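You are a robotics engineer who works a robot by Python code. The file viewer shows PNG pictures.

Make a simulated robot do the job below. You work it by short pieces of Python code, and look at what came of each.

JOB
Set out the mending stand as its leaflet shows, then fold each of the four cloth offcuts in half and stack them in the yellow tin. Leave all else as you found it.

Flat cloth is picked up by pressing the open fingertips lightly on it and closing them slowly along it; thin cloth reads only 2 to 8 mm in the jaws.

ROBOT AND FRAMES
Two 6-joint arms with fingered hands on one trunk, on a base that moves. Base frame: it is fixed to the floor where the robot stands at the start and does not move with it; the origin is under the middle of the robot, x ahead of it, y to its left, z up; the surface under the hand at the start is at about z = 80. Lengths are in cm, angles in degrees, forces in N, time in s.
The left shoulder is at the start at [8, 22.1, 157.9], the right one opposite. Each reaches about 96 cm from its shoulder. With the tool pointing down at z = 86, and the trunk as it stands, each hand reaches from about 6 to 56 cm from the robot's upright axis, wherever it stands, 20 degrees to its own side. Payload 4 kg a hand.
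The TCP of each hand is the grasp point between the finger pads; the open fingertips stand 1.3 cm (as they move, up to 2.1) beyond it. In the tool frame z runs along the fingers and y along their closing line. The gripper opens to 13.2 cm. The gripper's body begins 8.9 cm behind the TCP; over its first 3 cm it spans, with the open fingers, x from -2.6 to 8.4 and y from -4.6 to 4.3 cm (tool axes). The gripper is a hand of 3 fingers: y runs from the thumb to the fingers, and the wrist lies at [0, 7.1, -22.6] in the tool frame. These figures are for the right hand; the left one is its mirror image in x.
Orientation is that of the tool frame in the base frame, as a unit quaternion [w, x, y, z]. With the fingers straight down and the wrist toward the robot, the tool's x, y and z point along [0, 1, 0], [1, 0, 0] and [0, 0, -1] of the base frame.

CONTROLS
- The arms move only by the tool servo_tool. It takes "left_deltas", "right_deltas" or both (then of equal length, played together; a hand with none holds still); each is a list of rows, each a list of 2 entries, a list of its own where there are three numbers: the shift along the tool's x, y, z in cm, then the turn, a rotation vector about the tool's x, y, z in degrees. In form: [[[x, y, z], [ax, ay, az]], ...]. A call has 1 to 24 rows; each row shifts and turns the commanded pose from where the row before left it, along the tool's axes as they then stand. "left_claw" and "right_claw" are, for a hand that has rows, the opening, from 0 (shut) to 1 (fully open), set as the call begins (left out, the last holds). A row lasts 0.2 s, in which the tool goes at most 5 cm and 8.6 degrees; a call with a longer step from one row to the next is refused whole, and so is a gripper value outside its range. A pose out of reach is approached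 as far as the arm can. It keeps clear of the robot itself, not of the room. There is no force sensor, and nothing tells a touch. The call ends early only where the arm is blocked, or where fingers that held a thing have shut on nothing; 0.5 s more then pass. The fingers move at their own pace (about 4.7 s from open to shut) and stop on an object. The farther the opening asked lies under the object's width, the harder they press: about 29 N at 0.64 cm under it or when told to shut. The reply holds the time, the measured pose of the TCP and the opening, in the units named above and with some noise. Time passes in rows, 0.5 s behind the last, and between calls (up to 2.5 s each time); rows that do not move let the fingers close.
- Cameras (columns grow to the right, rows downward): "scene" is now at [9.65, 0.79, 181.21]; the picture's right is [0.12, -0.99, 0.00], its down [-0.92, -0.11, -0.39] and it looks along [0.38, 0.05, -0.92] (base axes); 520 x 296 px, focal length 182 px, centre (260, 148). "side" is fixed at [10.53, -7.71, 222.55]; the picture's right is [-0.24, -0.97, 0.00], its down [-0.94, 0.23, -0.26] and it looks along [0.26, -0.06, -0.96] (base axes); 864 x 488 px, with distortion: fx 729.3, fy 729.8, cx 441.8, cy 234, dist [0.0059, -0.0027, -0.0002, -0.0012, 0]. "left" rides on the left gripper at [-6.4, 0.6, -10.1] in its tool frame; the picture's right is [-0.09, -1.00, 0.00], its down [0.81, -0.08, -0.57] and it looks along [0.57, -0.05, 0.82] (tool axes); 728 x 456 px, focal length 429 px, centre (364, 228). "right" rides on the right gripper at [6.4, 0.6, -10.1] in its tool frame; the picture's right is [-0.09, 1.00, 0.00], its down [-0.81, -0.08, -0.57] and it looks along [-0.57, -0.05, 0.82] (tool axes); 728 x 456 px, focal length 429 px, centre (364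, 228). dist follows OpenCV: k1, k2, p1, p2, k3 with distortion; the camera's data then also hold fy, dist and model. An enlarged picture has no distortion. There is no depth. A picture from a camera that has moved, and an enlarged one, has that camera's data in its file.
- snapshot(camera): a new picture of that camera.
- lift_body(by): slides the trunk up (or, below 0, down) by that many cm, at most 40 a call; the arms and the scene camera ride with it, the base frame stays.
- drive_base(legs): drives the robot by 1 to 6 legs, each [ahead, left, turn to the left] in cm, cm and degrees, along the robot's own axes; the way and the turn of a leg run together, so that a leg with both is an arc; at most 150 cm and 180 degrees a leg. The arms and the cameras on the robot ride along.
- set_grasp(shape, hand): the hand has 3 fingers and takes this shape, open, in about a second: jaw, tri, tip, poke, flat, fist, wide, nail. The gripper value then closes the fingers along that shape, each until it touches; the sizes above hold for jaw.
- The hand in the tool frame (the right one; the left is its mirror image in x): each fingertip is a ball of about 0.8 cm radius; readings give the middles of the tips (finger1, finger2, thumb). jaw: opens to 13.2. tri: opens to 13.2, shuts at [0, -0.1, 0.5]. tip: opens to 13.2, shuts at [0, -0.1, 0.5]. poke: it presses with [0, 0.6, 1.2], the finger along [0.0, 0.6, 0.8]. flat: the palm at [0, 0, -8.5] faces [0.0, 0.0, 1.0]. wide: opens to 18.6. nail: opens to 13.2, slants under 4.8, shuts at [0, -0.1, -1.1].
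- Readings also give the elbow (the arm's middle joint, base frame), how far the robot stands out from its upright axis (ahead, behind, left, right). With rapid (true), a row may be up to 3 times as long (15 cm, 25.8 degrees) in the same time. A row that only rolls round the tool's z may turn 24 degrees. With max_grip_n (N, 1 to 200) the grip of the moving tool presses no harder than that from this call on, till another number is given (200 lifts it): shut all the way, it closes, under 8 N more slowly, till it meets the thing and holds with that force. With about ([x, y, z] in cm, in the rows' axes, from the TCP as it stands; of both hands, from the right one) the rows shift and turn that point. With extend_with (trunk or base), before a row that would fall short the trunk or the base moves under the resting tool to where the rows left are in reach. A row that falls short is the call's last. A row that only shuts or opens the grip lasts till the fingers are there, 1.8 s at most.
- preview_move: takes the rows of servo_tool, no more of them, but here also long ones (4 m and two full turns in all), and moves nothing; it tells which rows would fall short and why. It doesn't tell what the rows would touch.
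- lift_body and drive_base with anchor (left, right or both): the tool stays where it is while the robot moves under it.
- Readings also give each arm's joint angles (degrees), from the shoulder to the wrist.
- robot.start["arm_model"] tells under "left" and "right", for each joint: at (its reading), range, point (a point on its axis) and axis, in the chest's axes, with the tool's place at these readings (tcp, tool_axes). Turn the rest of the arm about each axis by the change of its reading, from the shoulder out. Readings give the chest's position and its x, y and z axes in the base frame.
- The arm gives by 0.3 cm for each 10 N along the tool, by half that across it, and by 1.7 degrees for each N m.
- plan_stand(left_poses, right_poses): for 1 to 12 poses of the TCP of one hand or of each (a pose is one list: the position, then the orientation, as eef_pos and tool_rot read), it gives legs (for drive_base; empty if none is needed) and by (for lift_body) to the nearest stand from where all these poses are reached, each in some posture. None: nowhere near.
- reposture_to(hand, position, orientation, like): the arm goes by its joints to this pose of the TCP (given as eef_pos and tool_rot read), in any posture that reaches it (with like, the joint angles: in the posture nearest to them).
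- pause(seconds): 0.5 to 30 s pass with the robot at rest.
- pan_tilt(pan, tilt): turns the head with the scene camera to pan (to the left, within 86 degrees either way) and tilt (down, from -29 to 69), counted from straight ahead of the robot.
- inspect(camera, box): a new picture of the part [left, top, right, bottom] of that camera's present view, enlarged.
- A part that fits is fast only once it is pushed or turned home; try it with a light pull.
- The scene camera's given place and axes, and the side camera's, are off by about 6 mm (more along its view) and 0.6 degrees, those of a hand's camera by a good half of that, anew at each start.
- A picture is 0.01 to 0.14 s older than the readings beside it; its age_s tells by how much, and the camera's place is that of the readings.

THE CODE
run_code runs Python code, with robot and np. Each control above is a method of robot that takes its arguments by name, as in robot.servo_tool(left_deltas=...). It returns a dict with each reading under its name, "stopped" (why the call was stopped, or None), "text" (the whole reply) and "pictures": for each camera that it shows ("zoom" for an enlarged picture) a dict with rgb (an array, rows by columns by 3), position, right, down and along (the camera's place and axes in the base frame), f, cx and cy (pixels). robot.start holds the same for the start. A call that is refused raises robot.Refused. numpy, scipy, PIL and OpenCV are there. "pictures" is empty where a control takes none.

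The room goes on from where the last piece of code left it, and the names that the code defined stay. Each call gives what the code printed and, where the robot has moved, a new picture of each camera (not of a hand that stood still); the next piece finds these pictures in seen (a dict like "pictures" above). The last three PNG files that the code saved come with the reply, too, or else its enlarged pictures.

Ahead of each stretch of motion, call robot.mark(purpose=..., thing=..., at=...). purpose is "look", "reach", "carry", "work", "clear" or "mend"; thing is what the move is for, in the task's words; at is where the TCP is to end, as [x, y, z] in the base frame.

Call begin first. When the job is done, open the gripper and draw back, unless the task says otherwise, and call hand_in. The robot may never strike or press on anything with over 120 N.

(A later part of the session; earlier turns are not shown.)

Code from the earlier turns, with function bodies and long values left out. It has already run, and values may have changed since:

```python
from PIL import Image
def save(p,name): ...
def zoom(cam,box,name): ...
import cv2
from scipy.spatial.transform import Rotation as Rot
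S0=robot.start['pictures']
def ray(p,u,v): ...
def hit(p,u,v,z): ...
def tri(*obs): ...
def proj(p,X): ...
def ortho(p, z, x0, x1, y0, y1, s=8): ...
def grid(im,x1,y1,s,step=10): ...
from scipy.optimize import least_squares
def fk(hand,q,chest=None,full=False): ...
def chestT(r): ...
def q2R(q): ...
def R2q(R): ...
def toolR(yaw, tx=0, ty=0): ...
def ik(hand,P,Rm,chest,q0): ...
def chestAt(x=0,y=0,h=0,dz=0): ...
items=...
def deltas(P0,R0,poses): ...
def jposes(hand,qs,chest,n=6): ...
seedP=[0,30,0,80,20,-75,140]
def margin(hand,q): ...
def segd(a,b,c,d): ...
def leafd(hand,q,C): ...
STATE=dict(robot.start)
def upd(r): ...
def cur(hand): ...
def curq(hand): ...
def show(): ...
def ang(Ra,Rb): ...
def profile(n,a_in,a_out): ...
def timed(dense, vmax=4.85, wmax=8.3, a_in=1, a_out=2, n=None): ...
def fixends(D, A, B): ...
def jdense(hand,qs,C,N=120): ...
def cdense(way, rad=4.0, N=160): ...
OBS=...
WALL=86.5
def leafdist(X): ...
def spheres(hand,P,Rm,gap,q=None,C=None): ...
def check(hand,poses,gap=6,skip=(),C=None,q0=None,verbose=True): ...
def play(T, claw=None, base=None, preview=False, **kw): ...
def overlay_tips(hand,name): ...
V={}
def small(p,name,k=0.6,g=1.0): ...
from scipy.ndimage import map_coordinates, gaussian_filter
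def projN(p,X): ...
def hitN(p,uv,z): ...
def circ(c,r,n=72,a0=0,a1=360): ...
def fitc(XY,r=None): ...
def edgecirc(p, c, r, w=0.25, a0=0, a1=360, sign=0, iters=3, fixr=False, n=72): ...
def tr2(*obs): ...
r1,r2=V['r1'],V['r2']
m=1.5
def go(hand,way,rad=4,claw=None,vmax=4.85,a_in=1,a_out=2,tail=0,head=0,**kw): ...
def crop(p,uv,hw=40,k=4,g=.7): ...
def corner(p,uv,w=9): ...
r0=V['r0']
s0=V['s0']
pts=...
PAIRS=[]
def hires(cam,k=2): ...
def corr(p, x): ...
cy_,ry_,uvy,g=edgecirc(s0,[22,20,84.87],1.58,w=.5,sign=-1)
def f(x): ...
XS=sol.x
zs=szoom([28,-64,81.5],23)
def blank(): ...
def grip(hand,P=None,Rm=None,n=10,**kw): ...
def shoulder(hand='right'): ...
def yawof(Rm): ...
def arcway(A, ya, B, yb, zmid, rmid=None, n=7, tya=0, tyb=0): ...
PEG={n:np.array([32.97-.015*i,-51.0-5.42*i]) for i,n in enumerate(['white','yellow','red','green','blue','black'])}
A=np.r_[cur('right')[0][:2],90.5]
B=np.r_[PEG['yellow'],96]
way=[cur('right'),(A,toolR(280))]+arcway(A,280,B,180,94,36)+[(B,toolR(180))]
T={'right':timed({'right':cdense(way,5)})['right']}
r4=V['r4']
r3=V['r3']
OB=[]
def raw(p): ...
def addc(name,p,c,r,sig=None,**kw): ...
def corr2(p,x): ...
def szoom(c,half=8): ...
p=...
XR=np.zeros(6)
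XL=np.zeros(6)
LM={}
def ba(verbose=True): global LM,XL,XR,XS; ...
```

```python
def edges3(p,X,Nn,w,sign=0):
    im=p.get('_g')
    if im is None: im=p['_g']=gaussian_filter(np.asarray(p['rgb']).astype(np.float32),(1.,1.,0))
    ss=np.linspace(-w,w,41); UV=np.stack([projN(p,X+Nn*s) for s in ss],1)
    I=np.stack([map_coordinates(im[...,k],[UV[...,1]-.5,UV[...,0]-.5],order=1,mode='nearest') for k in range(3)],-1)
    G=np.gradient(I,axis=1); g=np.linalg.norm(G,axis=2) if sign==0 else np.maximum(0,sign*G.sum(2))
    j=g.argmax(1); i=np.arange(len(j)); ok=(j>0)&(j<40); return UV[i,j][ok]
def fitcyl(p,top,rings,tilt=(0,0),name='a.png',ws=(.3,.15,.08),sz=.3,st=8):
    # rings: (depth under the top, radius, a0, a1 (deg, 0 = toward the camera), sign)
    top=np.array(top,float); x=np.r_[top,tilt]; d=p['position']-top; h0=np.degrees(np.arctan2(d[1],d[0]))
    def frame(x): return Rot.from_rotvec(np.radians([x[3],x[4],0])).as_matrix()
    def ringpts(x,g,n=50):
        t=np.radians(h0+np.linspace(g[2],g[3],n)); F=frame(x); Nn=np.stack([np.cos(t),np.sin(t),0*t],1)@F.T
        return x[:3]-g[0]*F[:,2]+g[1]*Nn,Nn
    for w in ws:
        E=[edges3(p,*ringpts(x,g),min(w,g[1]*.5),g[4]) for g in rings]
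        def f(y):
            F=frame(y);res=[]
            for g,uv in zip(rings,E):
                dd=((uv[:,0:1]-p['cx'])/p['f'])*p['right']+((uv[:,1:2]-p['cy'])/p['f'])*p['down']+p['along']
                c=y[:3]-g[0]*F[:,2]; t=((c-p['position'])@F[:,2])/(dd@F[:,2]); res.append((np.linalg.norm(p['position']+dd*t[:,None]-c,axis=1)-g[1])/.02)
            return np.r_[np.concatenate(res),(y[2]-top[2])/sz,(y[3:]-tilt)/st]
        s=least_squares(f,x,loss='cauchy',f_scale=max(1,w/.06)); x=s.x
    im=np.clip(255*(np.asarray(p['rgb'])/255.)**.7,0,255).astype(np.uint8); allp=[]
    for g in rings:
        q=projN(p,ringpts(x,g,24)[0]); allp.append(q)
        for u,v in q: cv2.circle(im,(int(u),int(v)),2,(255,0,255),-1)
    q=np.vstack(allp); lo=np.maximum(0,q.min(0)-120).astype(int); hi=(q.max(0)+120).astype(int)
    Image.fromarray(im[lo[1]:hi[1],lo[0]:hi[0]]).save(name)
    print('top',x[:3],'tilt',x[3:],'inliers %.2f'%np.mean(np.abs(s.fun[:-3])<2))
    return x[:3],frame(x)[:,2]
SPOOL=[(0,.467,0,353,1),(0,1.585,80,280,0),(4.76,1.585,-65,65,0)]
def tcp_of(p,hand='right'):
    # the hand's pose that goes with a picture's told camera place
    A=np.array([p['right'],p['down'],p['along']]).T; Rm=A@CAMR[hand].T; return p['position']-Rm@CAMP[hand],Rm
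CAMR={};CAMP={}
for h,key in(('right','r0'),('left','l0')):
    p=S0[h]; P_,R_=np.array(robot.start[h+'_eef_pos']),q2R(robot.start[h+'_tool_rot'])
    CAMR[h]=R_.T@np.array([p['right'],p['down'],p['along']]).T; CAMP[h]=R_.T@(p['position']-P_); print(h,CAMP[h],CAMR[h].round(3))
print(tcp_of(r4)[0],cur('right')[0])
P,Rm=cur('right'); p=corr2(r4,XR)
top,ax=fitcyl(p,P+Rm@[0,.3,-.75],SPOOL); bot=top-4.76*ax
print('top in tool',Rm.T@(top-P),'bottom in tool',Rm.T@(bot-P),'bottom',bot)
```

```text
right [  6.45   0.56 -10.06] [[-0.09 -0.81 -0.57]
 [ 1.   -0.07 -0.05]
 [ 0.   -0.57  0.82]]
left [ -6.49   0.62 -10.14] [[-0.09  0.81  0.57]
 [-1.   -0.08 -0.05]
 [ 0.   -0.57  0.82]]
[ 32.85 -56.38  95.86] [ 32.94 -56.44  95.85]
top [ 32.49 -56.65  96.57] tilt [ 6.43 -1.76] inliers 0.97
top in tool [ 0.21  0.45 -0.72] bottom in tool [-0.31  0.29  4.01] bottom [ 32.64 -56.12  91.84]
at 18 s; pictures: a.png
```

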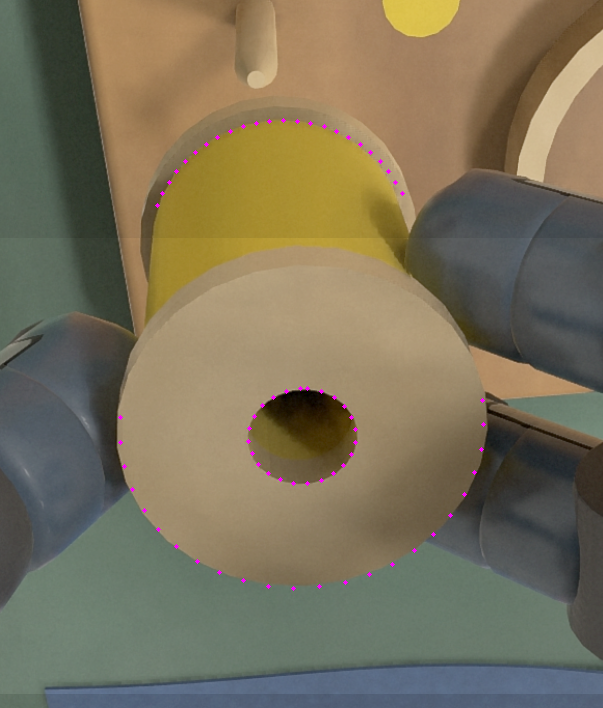

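```python
for i in range(3):
    r=robot.snapshot(camera='right'); print(r['pictures']['right']['position'],r.get('right_eef_pos'),r['text'][:100])
p3=corr2(r3,XR); ct=LM['ytop']
for z in(80.3,80.4,80.5):
    c,rr,uv,g=edgecirc(p3,[ct[0],ct[1],z],1.45,w=.1,a0=-50,a1=70); print(z,c,rr,g)
print(edgecirc(p3,ct,1.58,a0=90,a1=290)[:2],edgecirc(p3,ct,.467,w=.1,sign=1)[:2])
SPOOL=[(0,.465,0,353,1),(0,1.58,80,280,0),(4.42,1.45,-65,65,0)]
top,ax=fitcyl(p3,ct,SPOOL,name='b.png',ws=(.1,.08))
top,ax=fitcyl(p,P+Rm@[0.1,.4,-.75],SPOOL,ws=(.2,.1,.06)); bot=top-4.76*ax
print('top in tool',Rm.T@(top-P),'bottom in tool',Rm.T@(bot-P),'bottom',bot)
```

```text
[ 32.33 -62.88 105.89] None taken
[ 32.33 -62.88 105.89] None taken
[ 32.33 -62.88 105.89] None taken
80.3 [20.86 21.19 80.3 ] 1.4478432748598231 1.0
80.4 [20.9 21.2 80.4] 1.4399204255682503 1.0
80.5 [20.95 21.2  80.5 ] 1.4283326639085452 1.0
(array([20.9 , 21.19, 84.8 ]), np.float64(1.5881910146022262)) (array([20.9 , 21.18, 84.8 ]), np.float64(0.4664351220182868))
top [20.92 21.19 84.82] tilt [0.11 0.44] inliers 1.00
top [ 32.49 -56.76  96.73] tilt [ 3.85 -2.08] inliers 1.00
top in tool [ 0.31  0.46 -0.88] bottom in tool [0.01 0.27 3.86] bottom [ 32.66 -56.44  91.99]
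at 18 s; pictures: b.png, a.png
```

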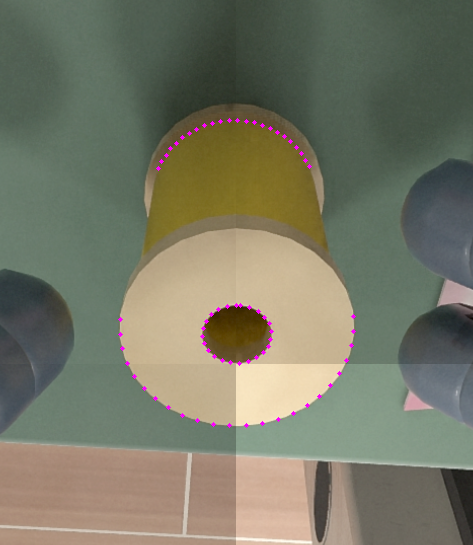

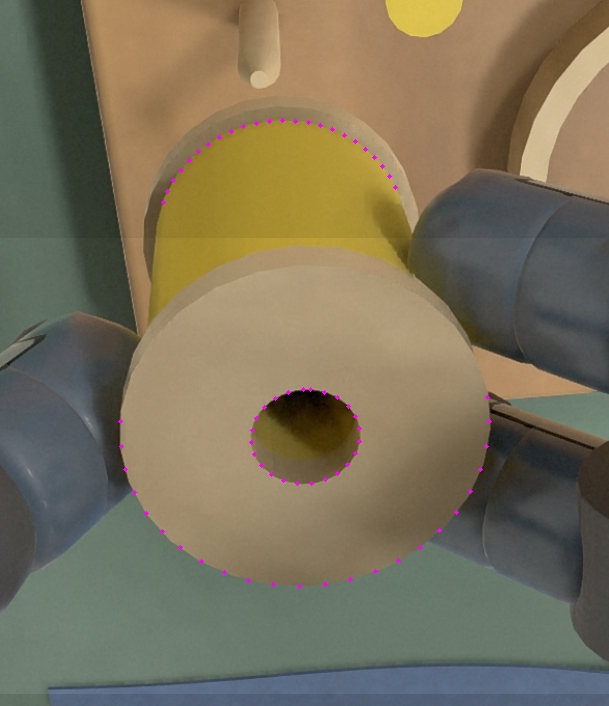

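```python
def placepose(bot,ax,target,yaw_add=0,hand='right'):
    # hand pose that puts the held thing upright with its bottom at target
    P,Rm=cur(hand); v=np.cross(ax,[0,0,1.]); Q=Rot.from_euler('z',yaw_add,degrees=True).as_matrix()@Rot.from_rotvec(v/max(np.linalg.norm(v),1e-9)*np.arcsin(np.linalg.norm(v))).as_matrix()
    return np.array(target,float)+Q@(P-bot),Q@Rm
def descend(Pp,Rp,h,hand='right',vfast=3.,vslow=1.2,**kw):
    # to h above the pose, then straight and slowly down
    up=Pp+[0,0,h]; A=timed({hand:cdense([cur(hand),(up+[0,0,.8],Rp),(up,Rp)],1.)},vmax=vfast,a_in=1,a_out=1)[hand]
    B=timed({hand:cdense([(up,Rp),(Pp,Rp)])},vmax=vslow,a_in=0,a_out=1)[hand]
    return play({hand:A+B},**kw)
PEG={n:np.array([32.955-.015*i,-56.23-5.40*(i-1)]) for i,n in enumerate(['white','yellow','red','green','blue','black'])}
Pp,Rp=placepose(bot,ax,[*PEG['yellow'],82.25]); print(Pp)
r=descend(Pp,Rp,4.3); show()
V['r5']=hires('right',2); p=corr2(V['r5'],XR)
top,ax=fitcyl(p,[*PEG['yellow'],87.0],SPOOL,ws=(.2,.1,.06)); print(top-4.76*ax)
```

```text
[ 33.36 -55.97  86.09]
left [ 41.68  65.88 100.18] yaw 174.9 z [ 0. -0. -1.] gap 6.54 q [  59.   28.   96.   36. -101.  130.]
right [ 33.4  -55.94  86.13] yaw 180.0 z [-0.03 -0.07 -1.  ] gap 2.2 q [ 60.   0. 110.  31. -87. 124.]
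t 19.7 chest [0.22, 0.07, 137.92] base [-0.0, 0.23, 0.2]
top [ 33.   -56.24  87.13] tilt [-2.04 -0.95] inliers 0.98
[ 33.08 -56.41  82.37]
at 20 s; pictures: scene, right, side, a.png
```

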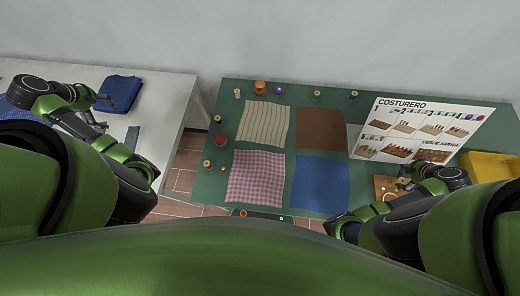

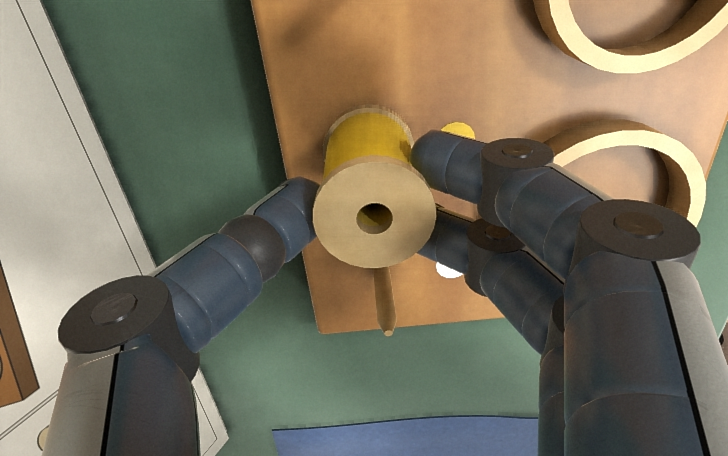

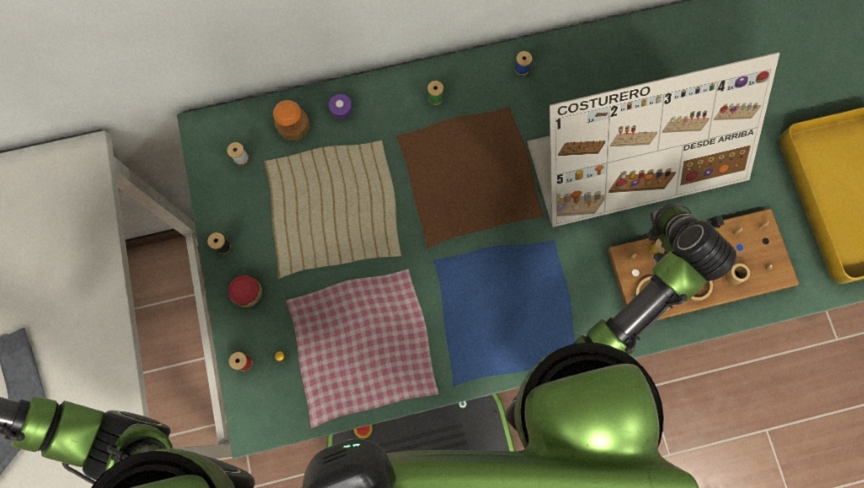

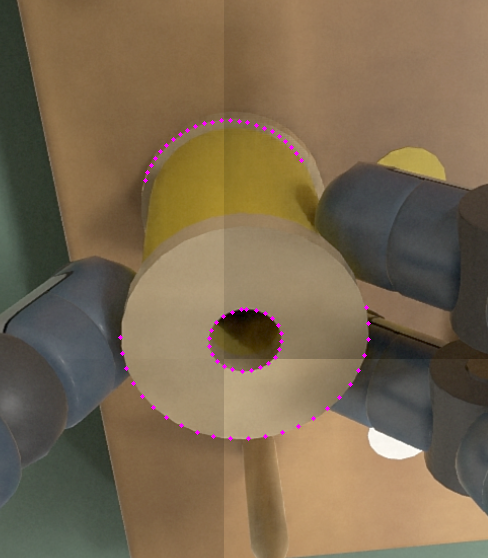

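```python
OB.append(('wtip',V['r5'],np.array([388.5*2,333*2]),2.)); OB.append(('wtip',raw(zs),projN(zs,[(40-195/30),-44-245/30,81.5]),1.))
POS={}
for n in('red','white','green','blue','black'):
    x,y=items[n]; z=szoom([x,y,84.8]); 
    c0=hit(corr(S0['side'],XS),*{'red':(239,361),'white':(235,149),'green':(436,88),'blue':(524,58),'black':(216,240)}[n],84.8)
    c,rr,uv,g=edgecirc(z,c0,.467,w=.3,sign=1); c,rr,uv,g=edgecirc(z,c,1.585,w=.15,sign=-1); POS[n]=c; print(n,c,rr,g); OBS[n]=(c[0],c[1],1.6,84.8); V['s_'+n]=z
def tcp_for(c,yaw,z,off=(0,.25),ty=0):
    Rm=toolR(yaw,0,ty); return np.r_[np.array(c[:2])-(toolR(yaw)@[off[0],off[1],0])[:2],z],Rm
def release(hand='right',gap=5.):
    return play({hand:[cur(hand)]},claw={hand:gap/13.2})
def transit(B,yb,up,zmid,rmid,gap=3,skip=(),tyb=0,end=None,rad=5,a_out=2,ya=None,yup=None):
    P,Rm=cur('right'); ya=yawof(Rm) if ya is None else ya; A=np.r_[P[:2],up]
    way=[(P,Rm),(A,toolR(ya))]+arcway(A,ya,B,yb,zmid,rmid,tyb=tyb)+[(np.array(B),toolR(yb,0,tyb))]+(end or [])
    T=timed({'right':cdense(way,rad)},a_out=a_out)
    check('right',T['right'],gap=gap,skip=skip); return T
OBS['yellow']=(*PEG['yellow'],1.6,86.9)
Pg,Rg=tcp_for(POS['red'],272,84.0)
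T=transit(Pg+[0,0,6],272,92,93,38,gap=6,skip=('yellow',)); play(T,preview=True); blank()
```

```text
red [31.32 27.3  84.8 ] 1.6358806242513348 0.96
white [73.09 20.75 84.8 ] 1.599163189484237 0.83
green [ 76.56 -21.71  84.8 ] 1.6695286888124299 0.79
blue [ 78.77 -41.35  84.8 ] 1.6027179754133114 0.76
black [55.23 27.5  84.8 ] 1.655106157401971 0.88
right 21 rows; joint margin (np.float64(18.2), 2, [51.0, 1.0, 120.0, 34.0, -97.0, 132.0]) max step 8 end q [-61.  19.  93.  20. -77. 150.] near: {'red': (3.7, 'tip', 19)}
['every row is in reach']
at 20 s; pictures: scene, side, a.png
```

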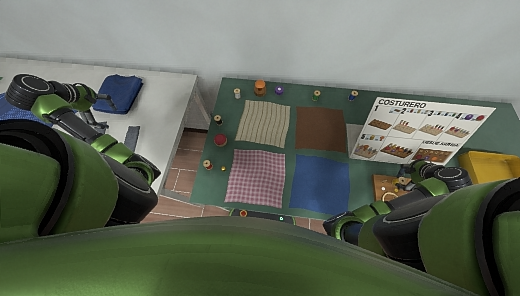

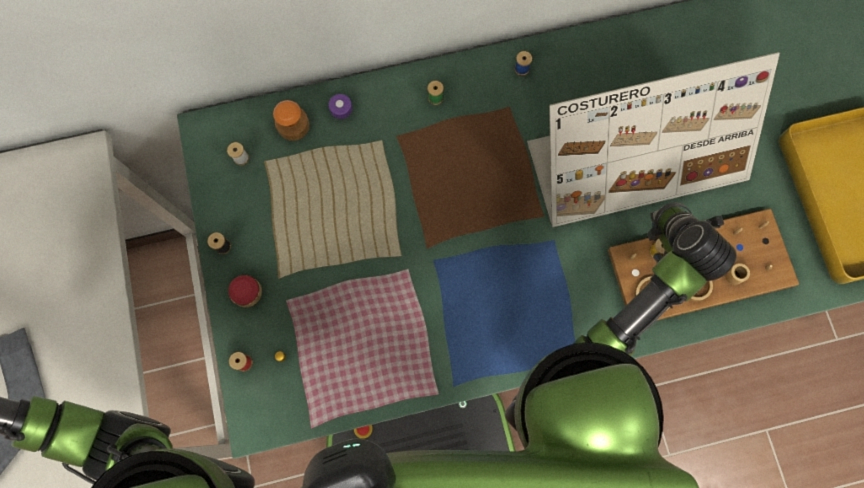

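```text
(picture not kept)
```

```python
robot.mark(purpose='clear',thing='yellow spool',at=(cur('right')[0]+[0,0,5]).tolist())
r=release(gap=4.8); show()
robot.mark(purpose='reach',thing='red spool',at=Pg.tolist())
T=transit(Pg+[0,0,6],272,92,93,38,gap=5)
r=play(T,claw={'right':7/13.2}); show()
def spooltop(n,key,z=84.8):
    V[key]=hires('right',2); p=corr2(V[key],XR)
    c,rr,uv,g=edgecirc(p,[*POS[n][:2],z],.467,w=.3,sign=1); c2,r2_,uv,g2=edgecirc(p,c,1.585,w=.12,sign=-1); print(n,'hole',c,round(rr,3),g,'rim',c2,round(r2_,3),g2,'side said',POS[n])
    OB.append((n+'top',V[key],projN(p,c),1.)); return c
c=spooltop('red','r6'); blank()
```

```text
left [ 41.67  65.88 100.17] yaw 174.9 z [ 0. -0. -1.] gap 6.54 q [  59.   28.   96.   36. -101.  130.]
right [ 33.4  -55.94  86.14] yaw 180.0 z [-0.03 -0.07 -1.  ] gap 4.71 q [ 60.   0. 110.  31. -87. 124.]
t 20.9 chest [0.21, 0.08, 137.92] base [-0.0, 0.23, 0.2]
right 21 rows; joint margin (np.float64(18.2), 2, [51.0, 1.0, 120.0, 34.0, -97.0, 132.0]) max step 8 end q [-61.  19.  93.  20. -77. 150.] near: {'yellow': (0.7, 'tip', 0), 'red': (3.6, 'tip', 19)}
left [ 41.68  65.91 100.14] yaw 174.9 z [ 0. -0. -1.] gap 6.54 q [  59.   28.   96.   36. -102.  130.]
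right [31.54 27.6  90.16] yaw 271.9 z [-0. -0. -1.] gap 6.92 q [-61.  18.  94.  20. -77. 150.]
t 25.6 chest [0.24, 0.32, 137.92] base [-0.0, 0.23, 0.2]
red hole [31.34 27.36 84.8 ] 0.464 1.0 rim [31.35 27.36 84.8 ] 1.592 1.0 side said [31.32 27.3  84.8 ]
at 26 s; pictures: scene, right, side, a.png
```

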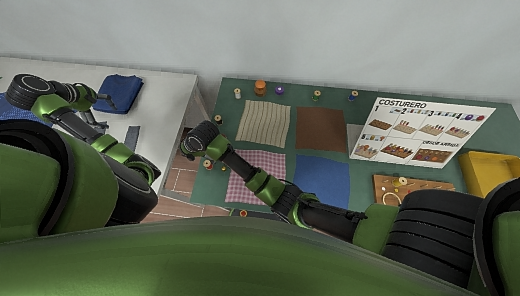

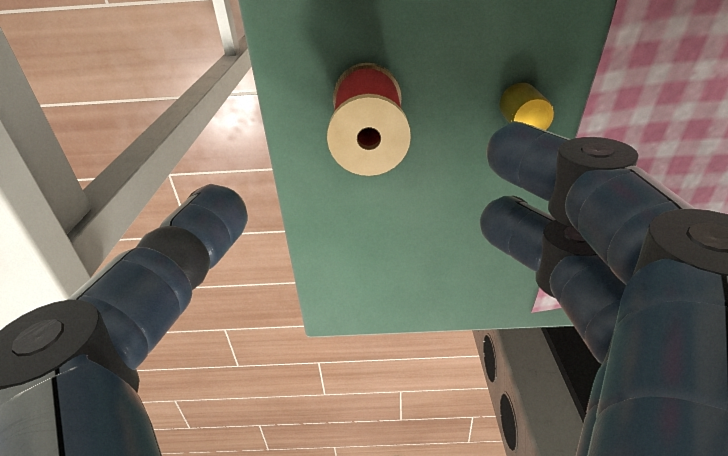

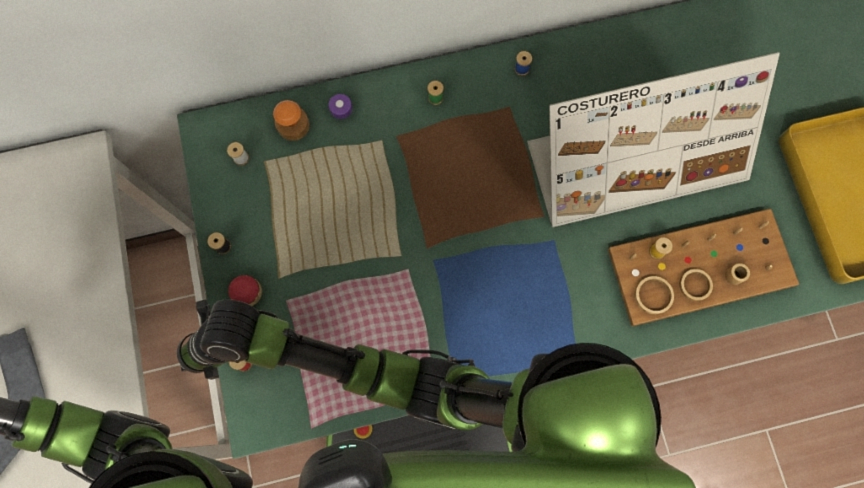

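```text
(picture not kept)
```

```python
P,Rm=cur('right'); print(Rm.T@(V['r6']['position']-P))
def downgrip(Pg,Rg,n=10,hold=5,hand='right'):
    T=timed({hand:cdense([cur(hand),(Pg+[0,0,2.5],Rg),(Pg,Rg)],1.)},vmax=2.8,a_in=0,a_out=1); T[hand]+=[T[hand][-1]]*hold
    r=play(T,claw={hand:0},max_grip_n=n); show(); print(STATE[hand+'_fingertips']); return r
Pg,Rg=tcp_for(c,272,84.0)
r=downgrip(Pg,Rg)
V['r7']=hires('right',2); p=corr2(V['r7'],XR); P,Rm=cur('right'); print(Rm.T@(V['r7']['position']-P))
top,ax=fitcyl(p,c,SPOOL,ws=(.3,.1,.06)); print('top in tool',Rm.T@(top-P),'bottom in tool',Rm.T@(top-4.76*ax-P))
del OBS['red']
B=np.r_[PEG['red'],93.]
T=transit(B,180,90.5,93.5,37)
```

```text
[  6.39   0.56 -10.05]
left [ 41.68  65.93 100.13] yaw 174.9 z [ 0. -0. -1.] gap 6.54 q [  59.   28.   96.   36. -102.  130.]
right [31.36 27.6  83.98] yaw 271.9 z [-0.  0. -1.] gap 2.28 q [-61.  16.  86.  21. -68. 147.]
t 27.8 chest [0.24, 0.31, 137.91] base [-0.0, 0.23, 0.2]
[[1.27, 1.98, 0.64], [-1.16, 2.14, 0.55], [0.06, -1.94, 0.47]]
[  6.37   0.56 -10.06]
top [31.45 27.26 85.11] tilt [ 2.12 -3.58] inliers 0.98
top in tool [ 0.07  0.34 -1.13] bottom in tool [0.4  0.19 3.62]
right 22 rows; joint margin (np.float64(15.8), 17, [49.0, 4.0, 118.0, 35.0, -99.0, 131.0]) max step 8 end q [ 65.  13. 106.  36. -98. 127.] near: {}
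at 28 s; pictures: scene, right, side, a.png
```

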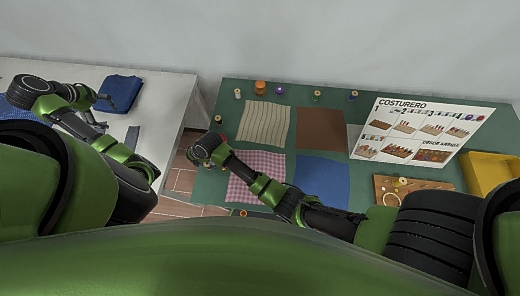

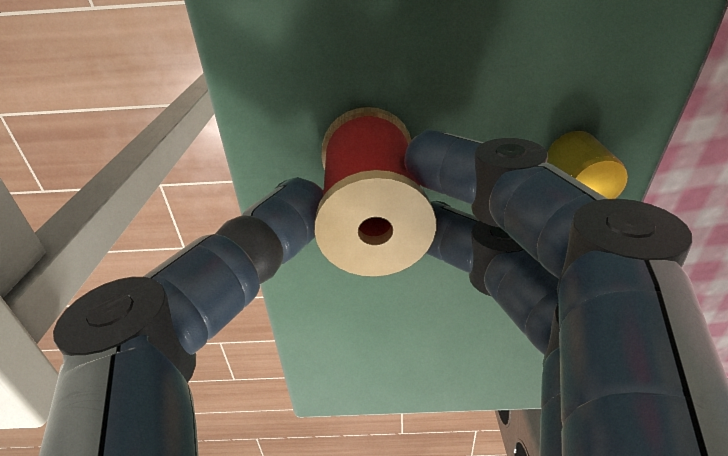

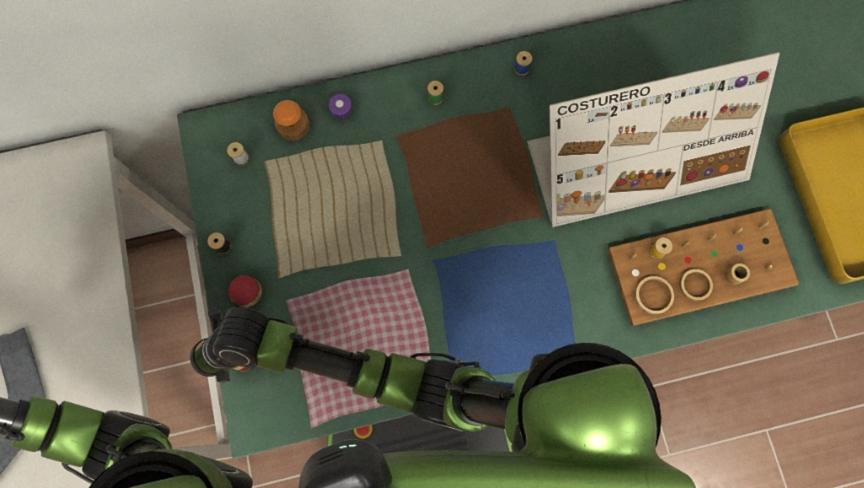

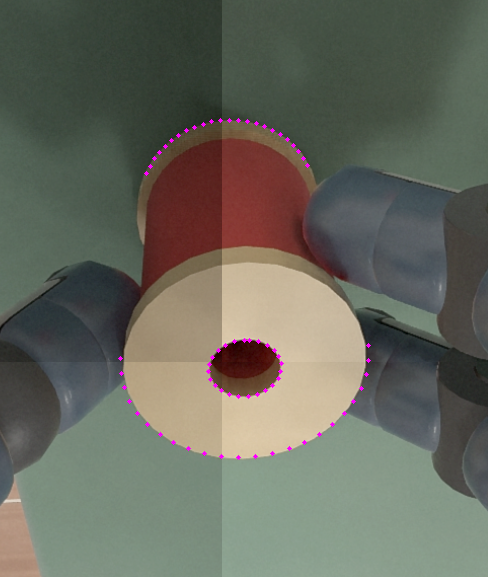

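```python
robot.mark(purpose='carry',thing='red spool',at=[*PEG['red'].tolist(),86.0])
r=play(T); show()
def hzoom(X,half=3.5,hand='right'):
    p=robot.snapshot(camera=hand)['pictures'][hand]; u,v=proj(p,X); hh=max(38,half*p['f']/np.linalg.norm(np.array(X)-p['position'])); hh=min(hh,228); hw=hh*728/456
    u=np.clip(u,hw,728-hw);v=np.clip(v,hh,456-hh)
    z=dict(robot.inspect(camera=hand,box=[float(u-hw),float(v-hh),float(u+hw),float(v+hh)])['pictures']['zoom']); z['cam']=hand
    A=np.array([z['right'],z['down'],z['along']]);U,_,Vt=np.linalg.svd(A);z['right'],z['down'],z['along']=U@Vt
    return corr2(z,XR if hand=='right' else XL)
from scipy.optimize import minimize
def fitcyl2(p,top,rings,name='a.png',spread=(.25,.25,.15,4,4),tilt=(0,0),ntry=24):
    im=gaussian_filter(255*(np.asarray(p['rgb']).astype(np.float32)/255)**.7,(1.2,1.2,0))
    G=np.sqrt((np.gradient(im,axis=0)**2+np.gradient(im,axis=1)**2).sum(2)); G=np.tanh(G/5.); Gs=[gaussian_filter(G,s) for s in(3,.7)]
    top=np.array(top,float); d=p['position']-top; h0=np.degrees(np.arctan2(d[1],d[0])); L=[]
    for g in rings:
        t=np.radians(h0+np.linspace(g[2],g[3],40)); L.append(np.stack([g[1]*np.cos(t),g[1]*np.sin(t),-g[0]+0*t],1))
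    L=np.vstack(L); sp=np.array(spread); x0=np.r_[top,tilt]
    def P2(y):
        x=x0+y*sp; F=Rot.from_rotvec(np.radians([x[3],x[4],0])).as_matrix(); return projN(p,x[:3]+L@F.T),x,F
    def cost(y,Gk):
        uv=P2(y)[0]; return -map_coordinates(Gk,[uv[:,1]-.5,uv[:,0]-.5],order=1).mean()+.001*(y@y)
    rng=np.random.default_rng(0); best=[]
    for i in range(ntry):
        y=rng.normal(size=5)*(i>0)
        for Gk in Gs:
            s=minimize(cost,y,args=(Gk,),method='Nelder-Mead',options=dict(initial_simplex=np.vstack([y,y+np.eye(5)*(.4 if Gk is Gs[0] else .12)]),xatol=.01,fatol=1e-4,maxfev=400)); y=s.x
        best.append((s.fun,y))
    best.sort(key=lambda b:b[0]); uv,x,F=P2(best[0][1]); o=np.clip(255*(np.asarray(p['rgb'])/255.)**.7,0,255).astype(np.uint8)
    for u,v in uv[::2]: cv2.circle(o,(int(u),int(v)),1,(255,0,255),-1)
    Image.fromarray(o).save(name); print('top',x[:3],'tilt',x[3:],'scores',[round(-b[0],2) for b in best[:6]]); return x[:3],F[:,2]
SPOOL=[(0,.466,0,351),(0,1.588,0,351),(.33,1.588,-50,50),(4.41,1.44,-60,60),(4.76,1.588,-60,60)]
def inhand(name='a.png',guess=(0,.3,-.85),Q=np.eye(3)):
    P,Rm=cur('right'); p=hzoom(P+Rm@[0,.3,1.],3.3)
    top,ax=fitcyl2(p,P+Rm@np.array(guess),SPOOL,name); bot=top-4.76*ax
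    print('top in tool',Rm.T@(top-P),'bottom in tool',Rm.T@(bot-P),'bottom',bot); return bot,ax
bot,ax=inhand()
z=hzoom([31,PEG['red'][1],82.1],4); addc('rdot',z,[29.95,PEG['red'][1],82.1],.7); addc('rdot',corr2(raw(zs),XS),[29.95,PEG['red'][1],82.1],.7,sig=.7); save(z,'b.png')
```

```text
left [ 41.68  65.84 100.2 ] yaw 174.9 z [ 0.  0. -1.] gap 6.54 q [  59.   28.   96.   36. -101.  130.]
right [ 32.74 -61.71  92.99] yaw 180.2 z [ 0.01  0.   -1.  ] gap 2.28 q [ 66.  12. 107.  37. -98. 126.]
t 32.8 chest [0.21, 0.03, 137.92] base [-0.0, 0.23, 0.2]
top [ 32.37 -61.69  93.91] tilt [ 0.48 -1.66] scores [np.float64(0.89), np.float64(0.89), np.float64(0.89), np.float64(0.89), np.float64(0.89), np.float64(0.89)]
top in tool [-0.02  0.36 -0.92] bottom in tool [-0.06  0.25  3.84] bottom [ 32.51 -61.65  89.15]
rdot right [ 29.9  -61.61  82.1 ] 0.7 1.0
rdot side [ 29.95 -61.65  82.1 ] 0.691 0.99
at 33 s; pictures: scene, right, side, a.png, b.png
```

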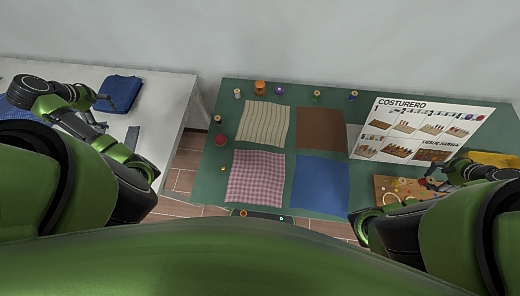

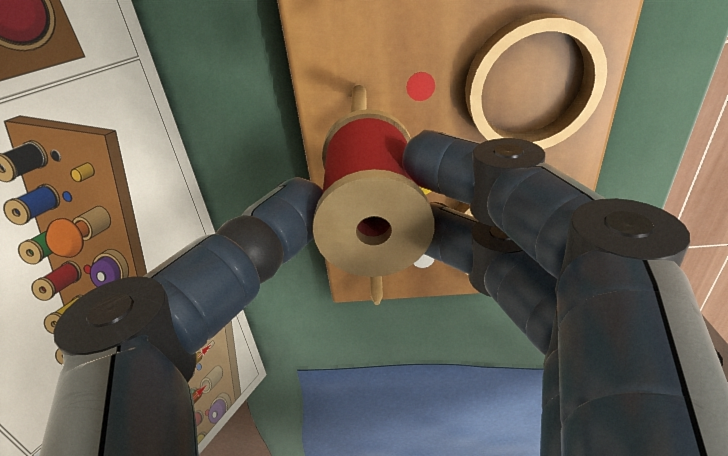

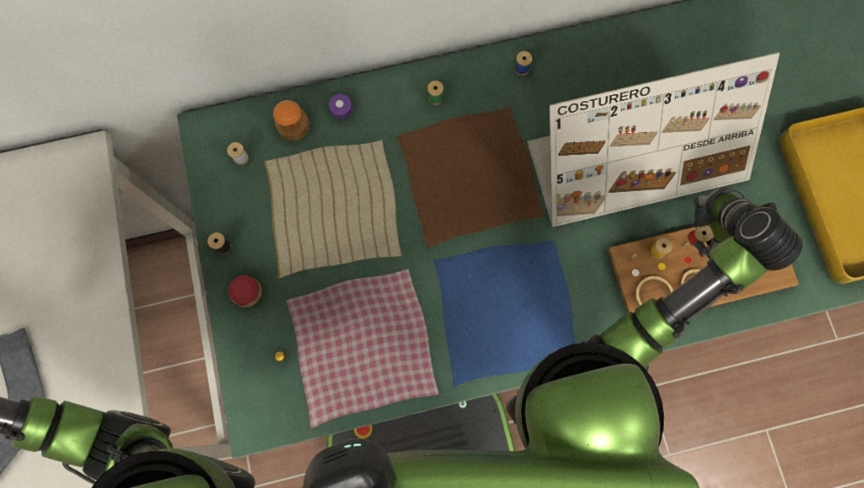

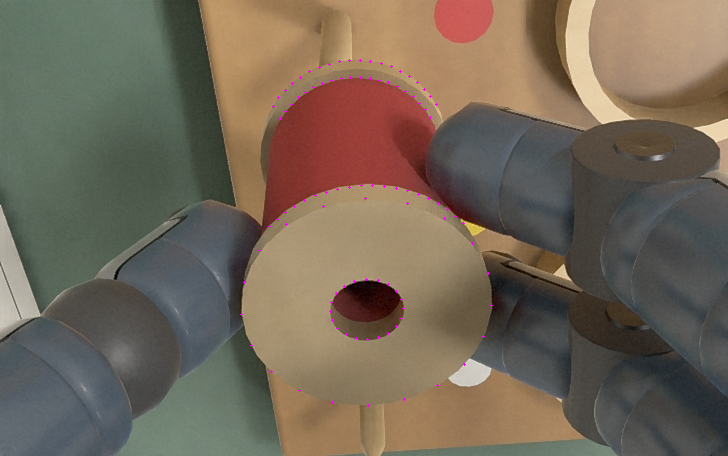

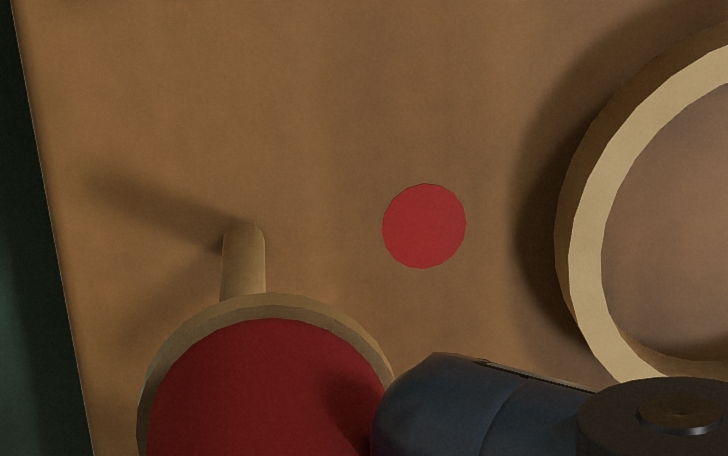

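```python
PEG['red']=np.array([32.91,-61.62])
Pp,Rp=placepose(bot,ax,[*PEG['red'],82.2]); r=descend(Pp,Rp,4.3); show()
bot,ax=inhand()
OBS['red']=(*PEG['red'],1.6,86.9)
c2=corr(V['c2'],np.zeros(6))
def leafmin(q,C):
    T=fk('right',q,C); return min(leafdist(X)-r for n,X,r in spheres('right',T[:3,3],T[:3,:3],6,q,C))
def wallmin(q,C):
    T=fk('right',q,C); return min(WALL-X[0]-r for n,X,r in spheres('right',T[:3,3],T[:3,:3],6,q,C))
for bx,dz in ((11,-20),(11,-15),(14,-15),(14,-10),(16,-12)):
      print('bx',bx,'dz',dz); C=chestAt(x=bx,dz=dz)
      for n,xy,zs,yaws in [('white',POS['white'],(84,),range(230,270,10)),('mush',(77.5,9),(88,),range(220,260,10)),('tape',(79,-1),(81.5,),range(210,250,10)),('blue',POS['blue'],(84,),range(190,270,10)),('thimble',(30.5,20.3),(82,88),(280,300)),('pegW',PEG['white'],(86,93),(160,180)),('pegK',PEG['black'],(86,93),(170,180)),('ringA',(24.7,-52.8),(85,93),(130,150,180)),('pegT',(24.5,-76.3),(84,92),(130,150,180))]:
        out=[]
        for yaw in yaws:
            ms=[]
            for z in zs:
                q,e=ik('right',np.array([*xy[:2],z]),toolR(yaw),C,seedP)
                ms.append(margin('right',q) if e<.05 else -e)
            if min(ms)>0: out.append('%d:%d'%(yaw,min(ms))+('(L%.1f W%.1f)'%(leafmin(q,C),wallmin(q,C)) if n=='blue' else ''))
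        print('  ',n,*out,end=' |')
      print()
```

```text
left [ 41.67  65.85 100.19] yaw 174.9 z [ 0.  0. -1.] gap 6.54 q [  59.   28.   96.   36. -101.  130.]
right [ 33.26 -61.63  86.09] yaw 180.0 z [-0.02 -0.   -1.  ] gap 2.28 q [ 65.  10.  99.  34. -90. 121.]
t 34.5 chest [0.22, 0.04, 137.92] base [-0.0, 0.23, 0.2]
top [ 32.91 -61.6   87.03] tilt [ 0.29 -0.07] scores [np.float64(0.87), np.float64(0.87), np.float64(0.87), np.float64(0.87), np.float64(0.87), np.float64(0.87)]
top in tool [-0.03  0.37 -0.93] bottom in tool [-0.07  0.25  3.82] bottom [ 32.92 -61.57  82.27]
bx 11 dz -20
   white 230:9 240:24 250:34 260:28 |   mush 220:7 230:20 240:31 250:43 |   tape 210:7 220:21 230:34 240:45 |   blue 190:28(L-2.6 W2.1) 200:39(L-2.2 W2.3) 210:45(L-1.6 W2.4) 220:40(L-1.0 W1.4) 230:35(L-0.3 W0.4) 240:31(L0.6 W-0.3) 250:27(L1.8 W-0.9) 260:24(L3.3 W-1.4) |   thimble 280:19 300:28 |   pegW 160:13 180:8 |   pegK 170:19 180:14 |   ringA 130:10 150:13 |   pegT 130:17 150:16 180:8 |
bx 11 dz -15
   white 230:15 |   mush 220:9 230:23 240:36 250:42 |   tape 210:9 220:25 230:40 240:36 |   blue 190:32(L-0.5 W2.1) 200:44(L-0.2 W2.3) 210:45(L0.4 W2.4) 220:40(L1.3 W1.4) 230:33(L2.5 W0.4) 240:23(L4.2 W-0.3) |   thimble 280:22 300:35 |   pegW 160:19 180:15 |   pegK 170:24 180:20 |   ringA 130:16 150:15 180:5 |   pegT 130:17 150:16 180:14 |
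bx 14 dz -15
   white 230:8 240:25 250:32 260:25 |   mush 220:6 230:20 240:32 250:44 |   tape 210:7 220:22 230:36 240:48 |   blue 190:31(L-1.3 W2.1) 200:43(L-1.0 W2.3) 210:49(L-0.4 W2.4) 220:44(L0.3 W1.4) 230:39(L1.1 W0.4) 240:34(L2.2 W-0.3) 250:30(L3.3 W-0.9) 260:26(L4.8 W-1.4) |   thimble 280:18 300:35 |   pegW 160:18 180:11 |   pegK 170:20 180:18 |   ringA 130:12 150:9 180:1 |   pegT 130:14 150:12 180:12 |
bx 14 dz -10
   white |   mush 220:9 230:24 240:38 250:41 |   tape 210:10 220:28 230:36 240:32 |   blue 190:37(L0.9 W2.1) 200:46(L1.3 W2.3) 210:42(L1.9 W2.4) 220:37(L2.8 W1.4) 230:30(L4.0 W0.4) 240:15(L6.1 W-0.3) |   thimble 280:20 300:35 |   pegW 160:25 180:18 |   pegK 170:20 180:20 |   ringA 130:12 150:9 180:8 |   pegT 130:14 150:12 180:12 |
bx 16 dz -12
   white 230:8 240:25 250:30 260:23 |   mush 220:6 230:20 240:33 250:45 |   tape 210:7 220:23 230:37 240:48 |   blue 190:34(L-0.5 W2.1) 200:46(L-0.2 W2.3) 210:51(L0.4 W2.4) 220:46(L1.1 W1.4) 230:41(L2.0 W0.4) 240:36(L3.1 W-0.3) 250:32(L4.4 W-0.9) 260:25(L6.0 W-1.4) |   thimble 280:16 300:32 |   pegW 160:21 180:13 |   pegK 170:18 180:18 |   ringA 130:8 150:5 180:3 |   pegT 130:12 150:10 180:9 |
at 34 s; pictures: scene, right, side, a.png
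```

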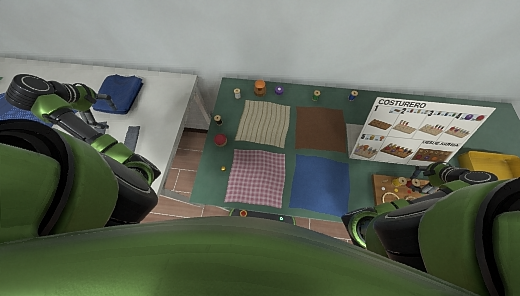

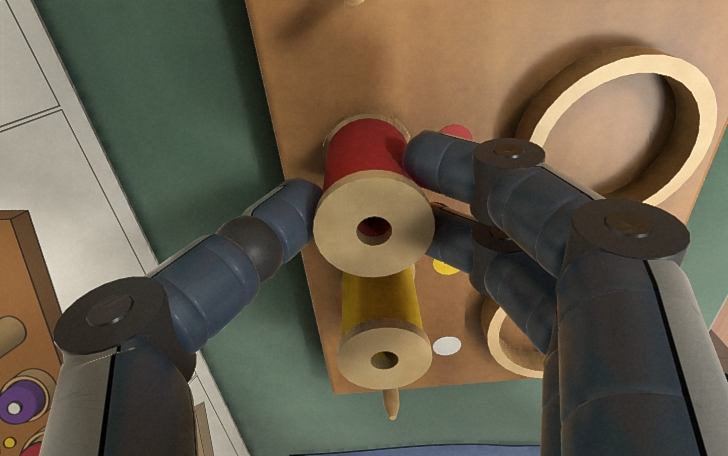

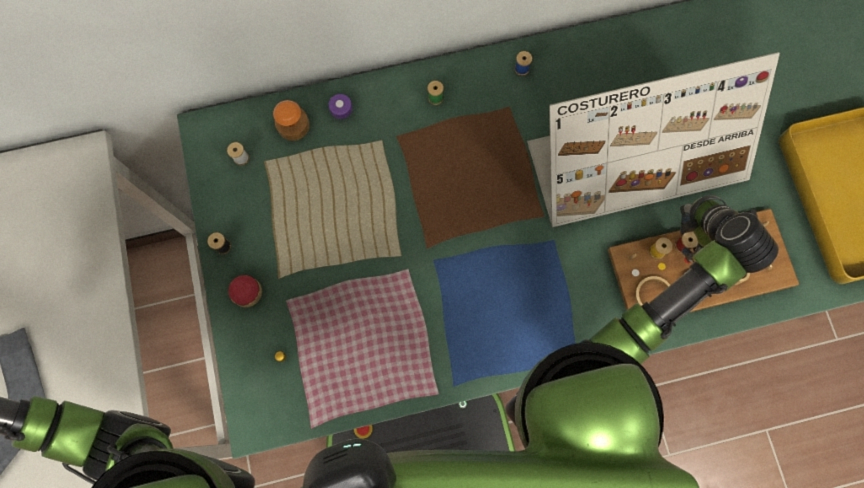

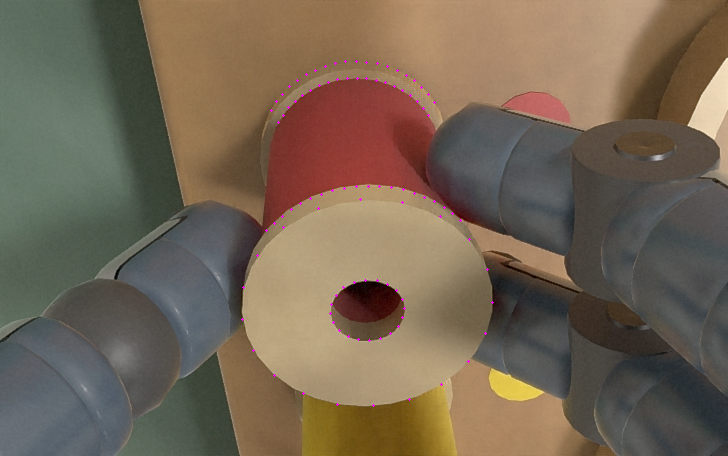

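```python
V['c3']=hires('scene',2)
c0=S0['scene']; c2=V['c2']; k=4/3
print('white table corner',tr2((c2,(597*k,225*k)),(S0['side'],(110,130))))
l2=V['l2']; 
for z in(85,88,90,92): print(z,hit(l2,400*3,255*3,z),hit(corr(S0['side'],XS),130,300,z))
print('pile corner',hit(c2,382*k,333*k,95),hit(c2,382*k,341*k,90),hit(c2,382*k,333*k,93))
small(l2,'a.png',.6,.6); small(V['l0'],'b.png',.5,.6)
```

```text
white table corner (array([89.29, 47.6 , 75.26]), [0.61, 0.61])
85 [44.59 52.04 85.  ] [47.53 45.29 85.  ]
88 [44.25 54.44 88.  ] [46.72 44.14 88.  ]
90 [44.02 56.05 90.  ] [46.19 43.37 90.  ]
92 [43.79 57.65 92.  ] [45.65 42.61 92.  ]
pile corner [47.29 63.07 95.  ] [48.76 67.17 90.  ] [48.44 64.94 93.  ]
at 34 s; pictures: a.png, b.png
```

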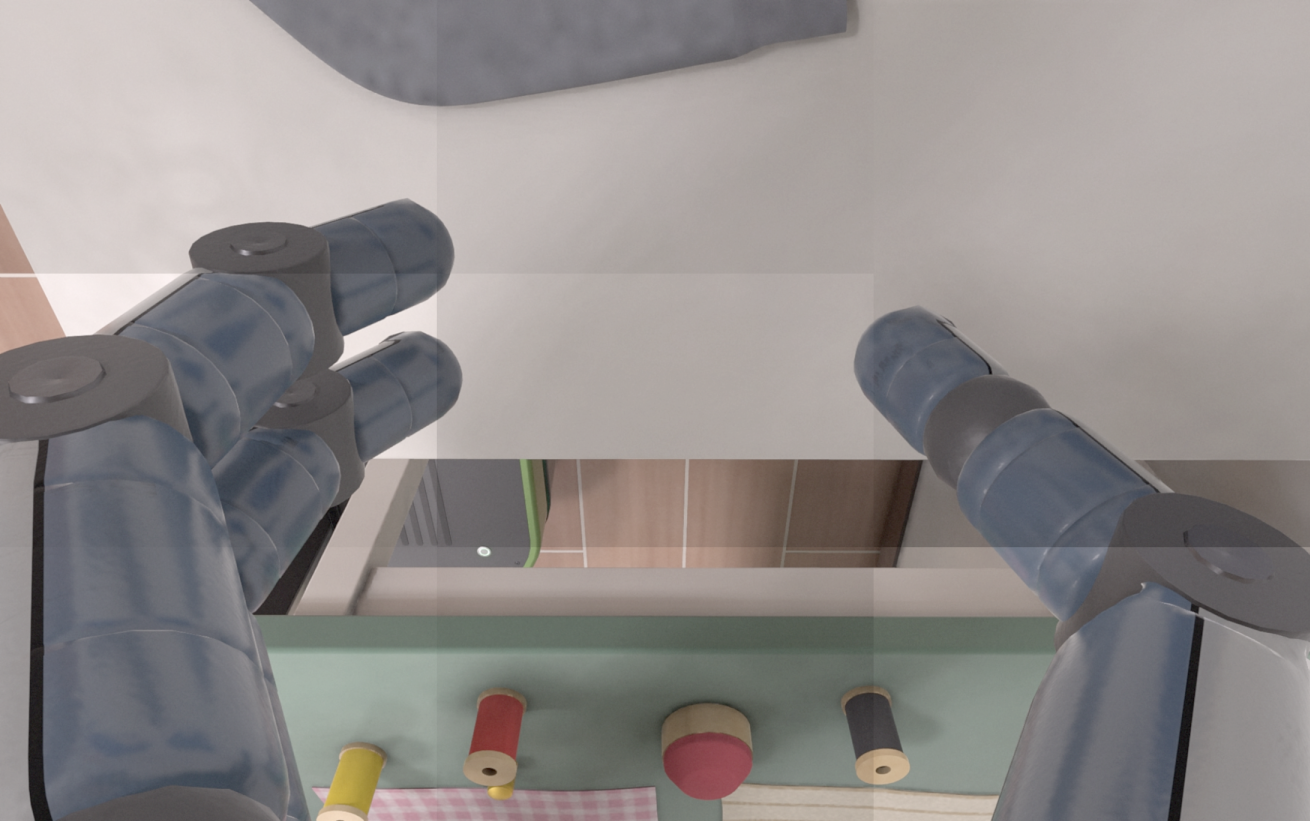

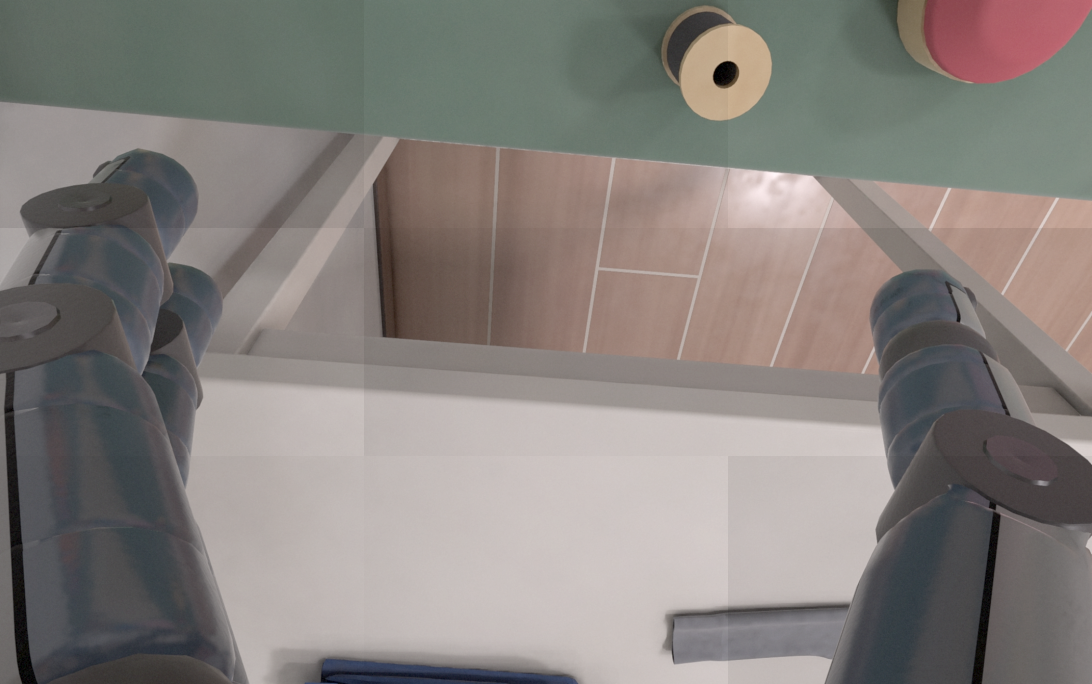

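```python
robot.mark(purpose='clear',thing='red spool',at=(cur('right')[0]+[0,0,5]).tolist())
r=release(gap=4.8); r=upd(robot.lift_body(by=5)); show()
Pg,Rg=tcp_for(POS['white'],245,84.0)
robot.mark(purpose='reach',thing='white spool',at=Pg.tolist())
P,Rm=cur('right'); B=Pg+[-15,0,6.5]
way=[(P,Rm)]+arcway(P,180,B,245,93.5,42)+[(B,Rg)]
T=timed({'right':cdense(way,5)}); check('right',T['right'],gap=7); print(np.array([p[0] for p in T['right']]).T.round(0)); play(T,preview=True); blank()
```

```text
left [ 41.66  65.84 105.13] yaw 174.9 z [ 0. -0. -1.] gap 6.54 q [  59.   28.   96.   36. -101.  130.]
right [ 33.36 -61.65  90.97] yaw 180.0 z [-0.02 -0.   -1.  ] gap 4.83 q [ 65.  10.  99.  34. -89. 121.]
t 37.0 chest [0.25, 0.05, 142.85] base [-0.0, 0.23, 0.2]
right 20 rows; joint margin (np.float64(24.1), 17, [-34.0, 31.0, 66.0, 20.0, -62.0, 148.0]) max step 8 end q [-38.  37.  55.  21. -58. 147.] near: {'red': (2.9, 'tip', 0), 'yellow': (3.1, 'tip', 1), 'leaf': (1.4, 'tip', 5)}
[[ 34.  37.  39.  41.  43.  45.  47.  49.  50.  52.  54.  55.  56.  57.  58.  58.  58.  58.  58.  58.]
 [-60. -55. -51. -47. -43. -38. -34. -30. -25. -21. -16. -12.  -7.  -3.   2.   7.  12.  16.  19.  21.]
 [ 91.  92.  92.  93.  93.  93.  93.  93.  93.  93.  93.  93.  93.  92.  92.  92.  91.  91.  91.  90.]]
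['every row is in reach']
at 37 s; pictures: scene, right, left, side, a.png
```

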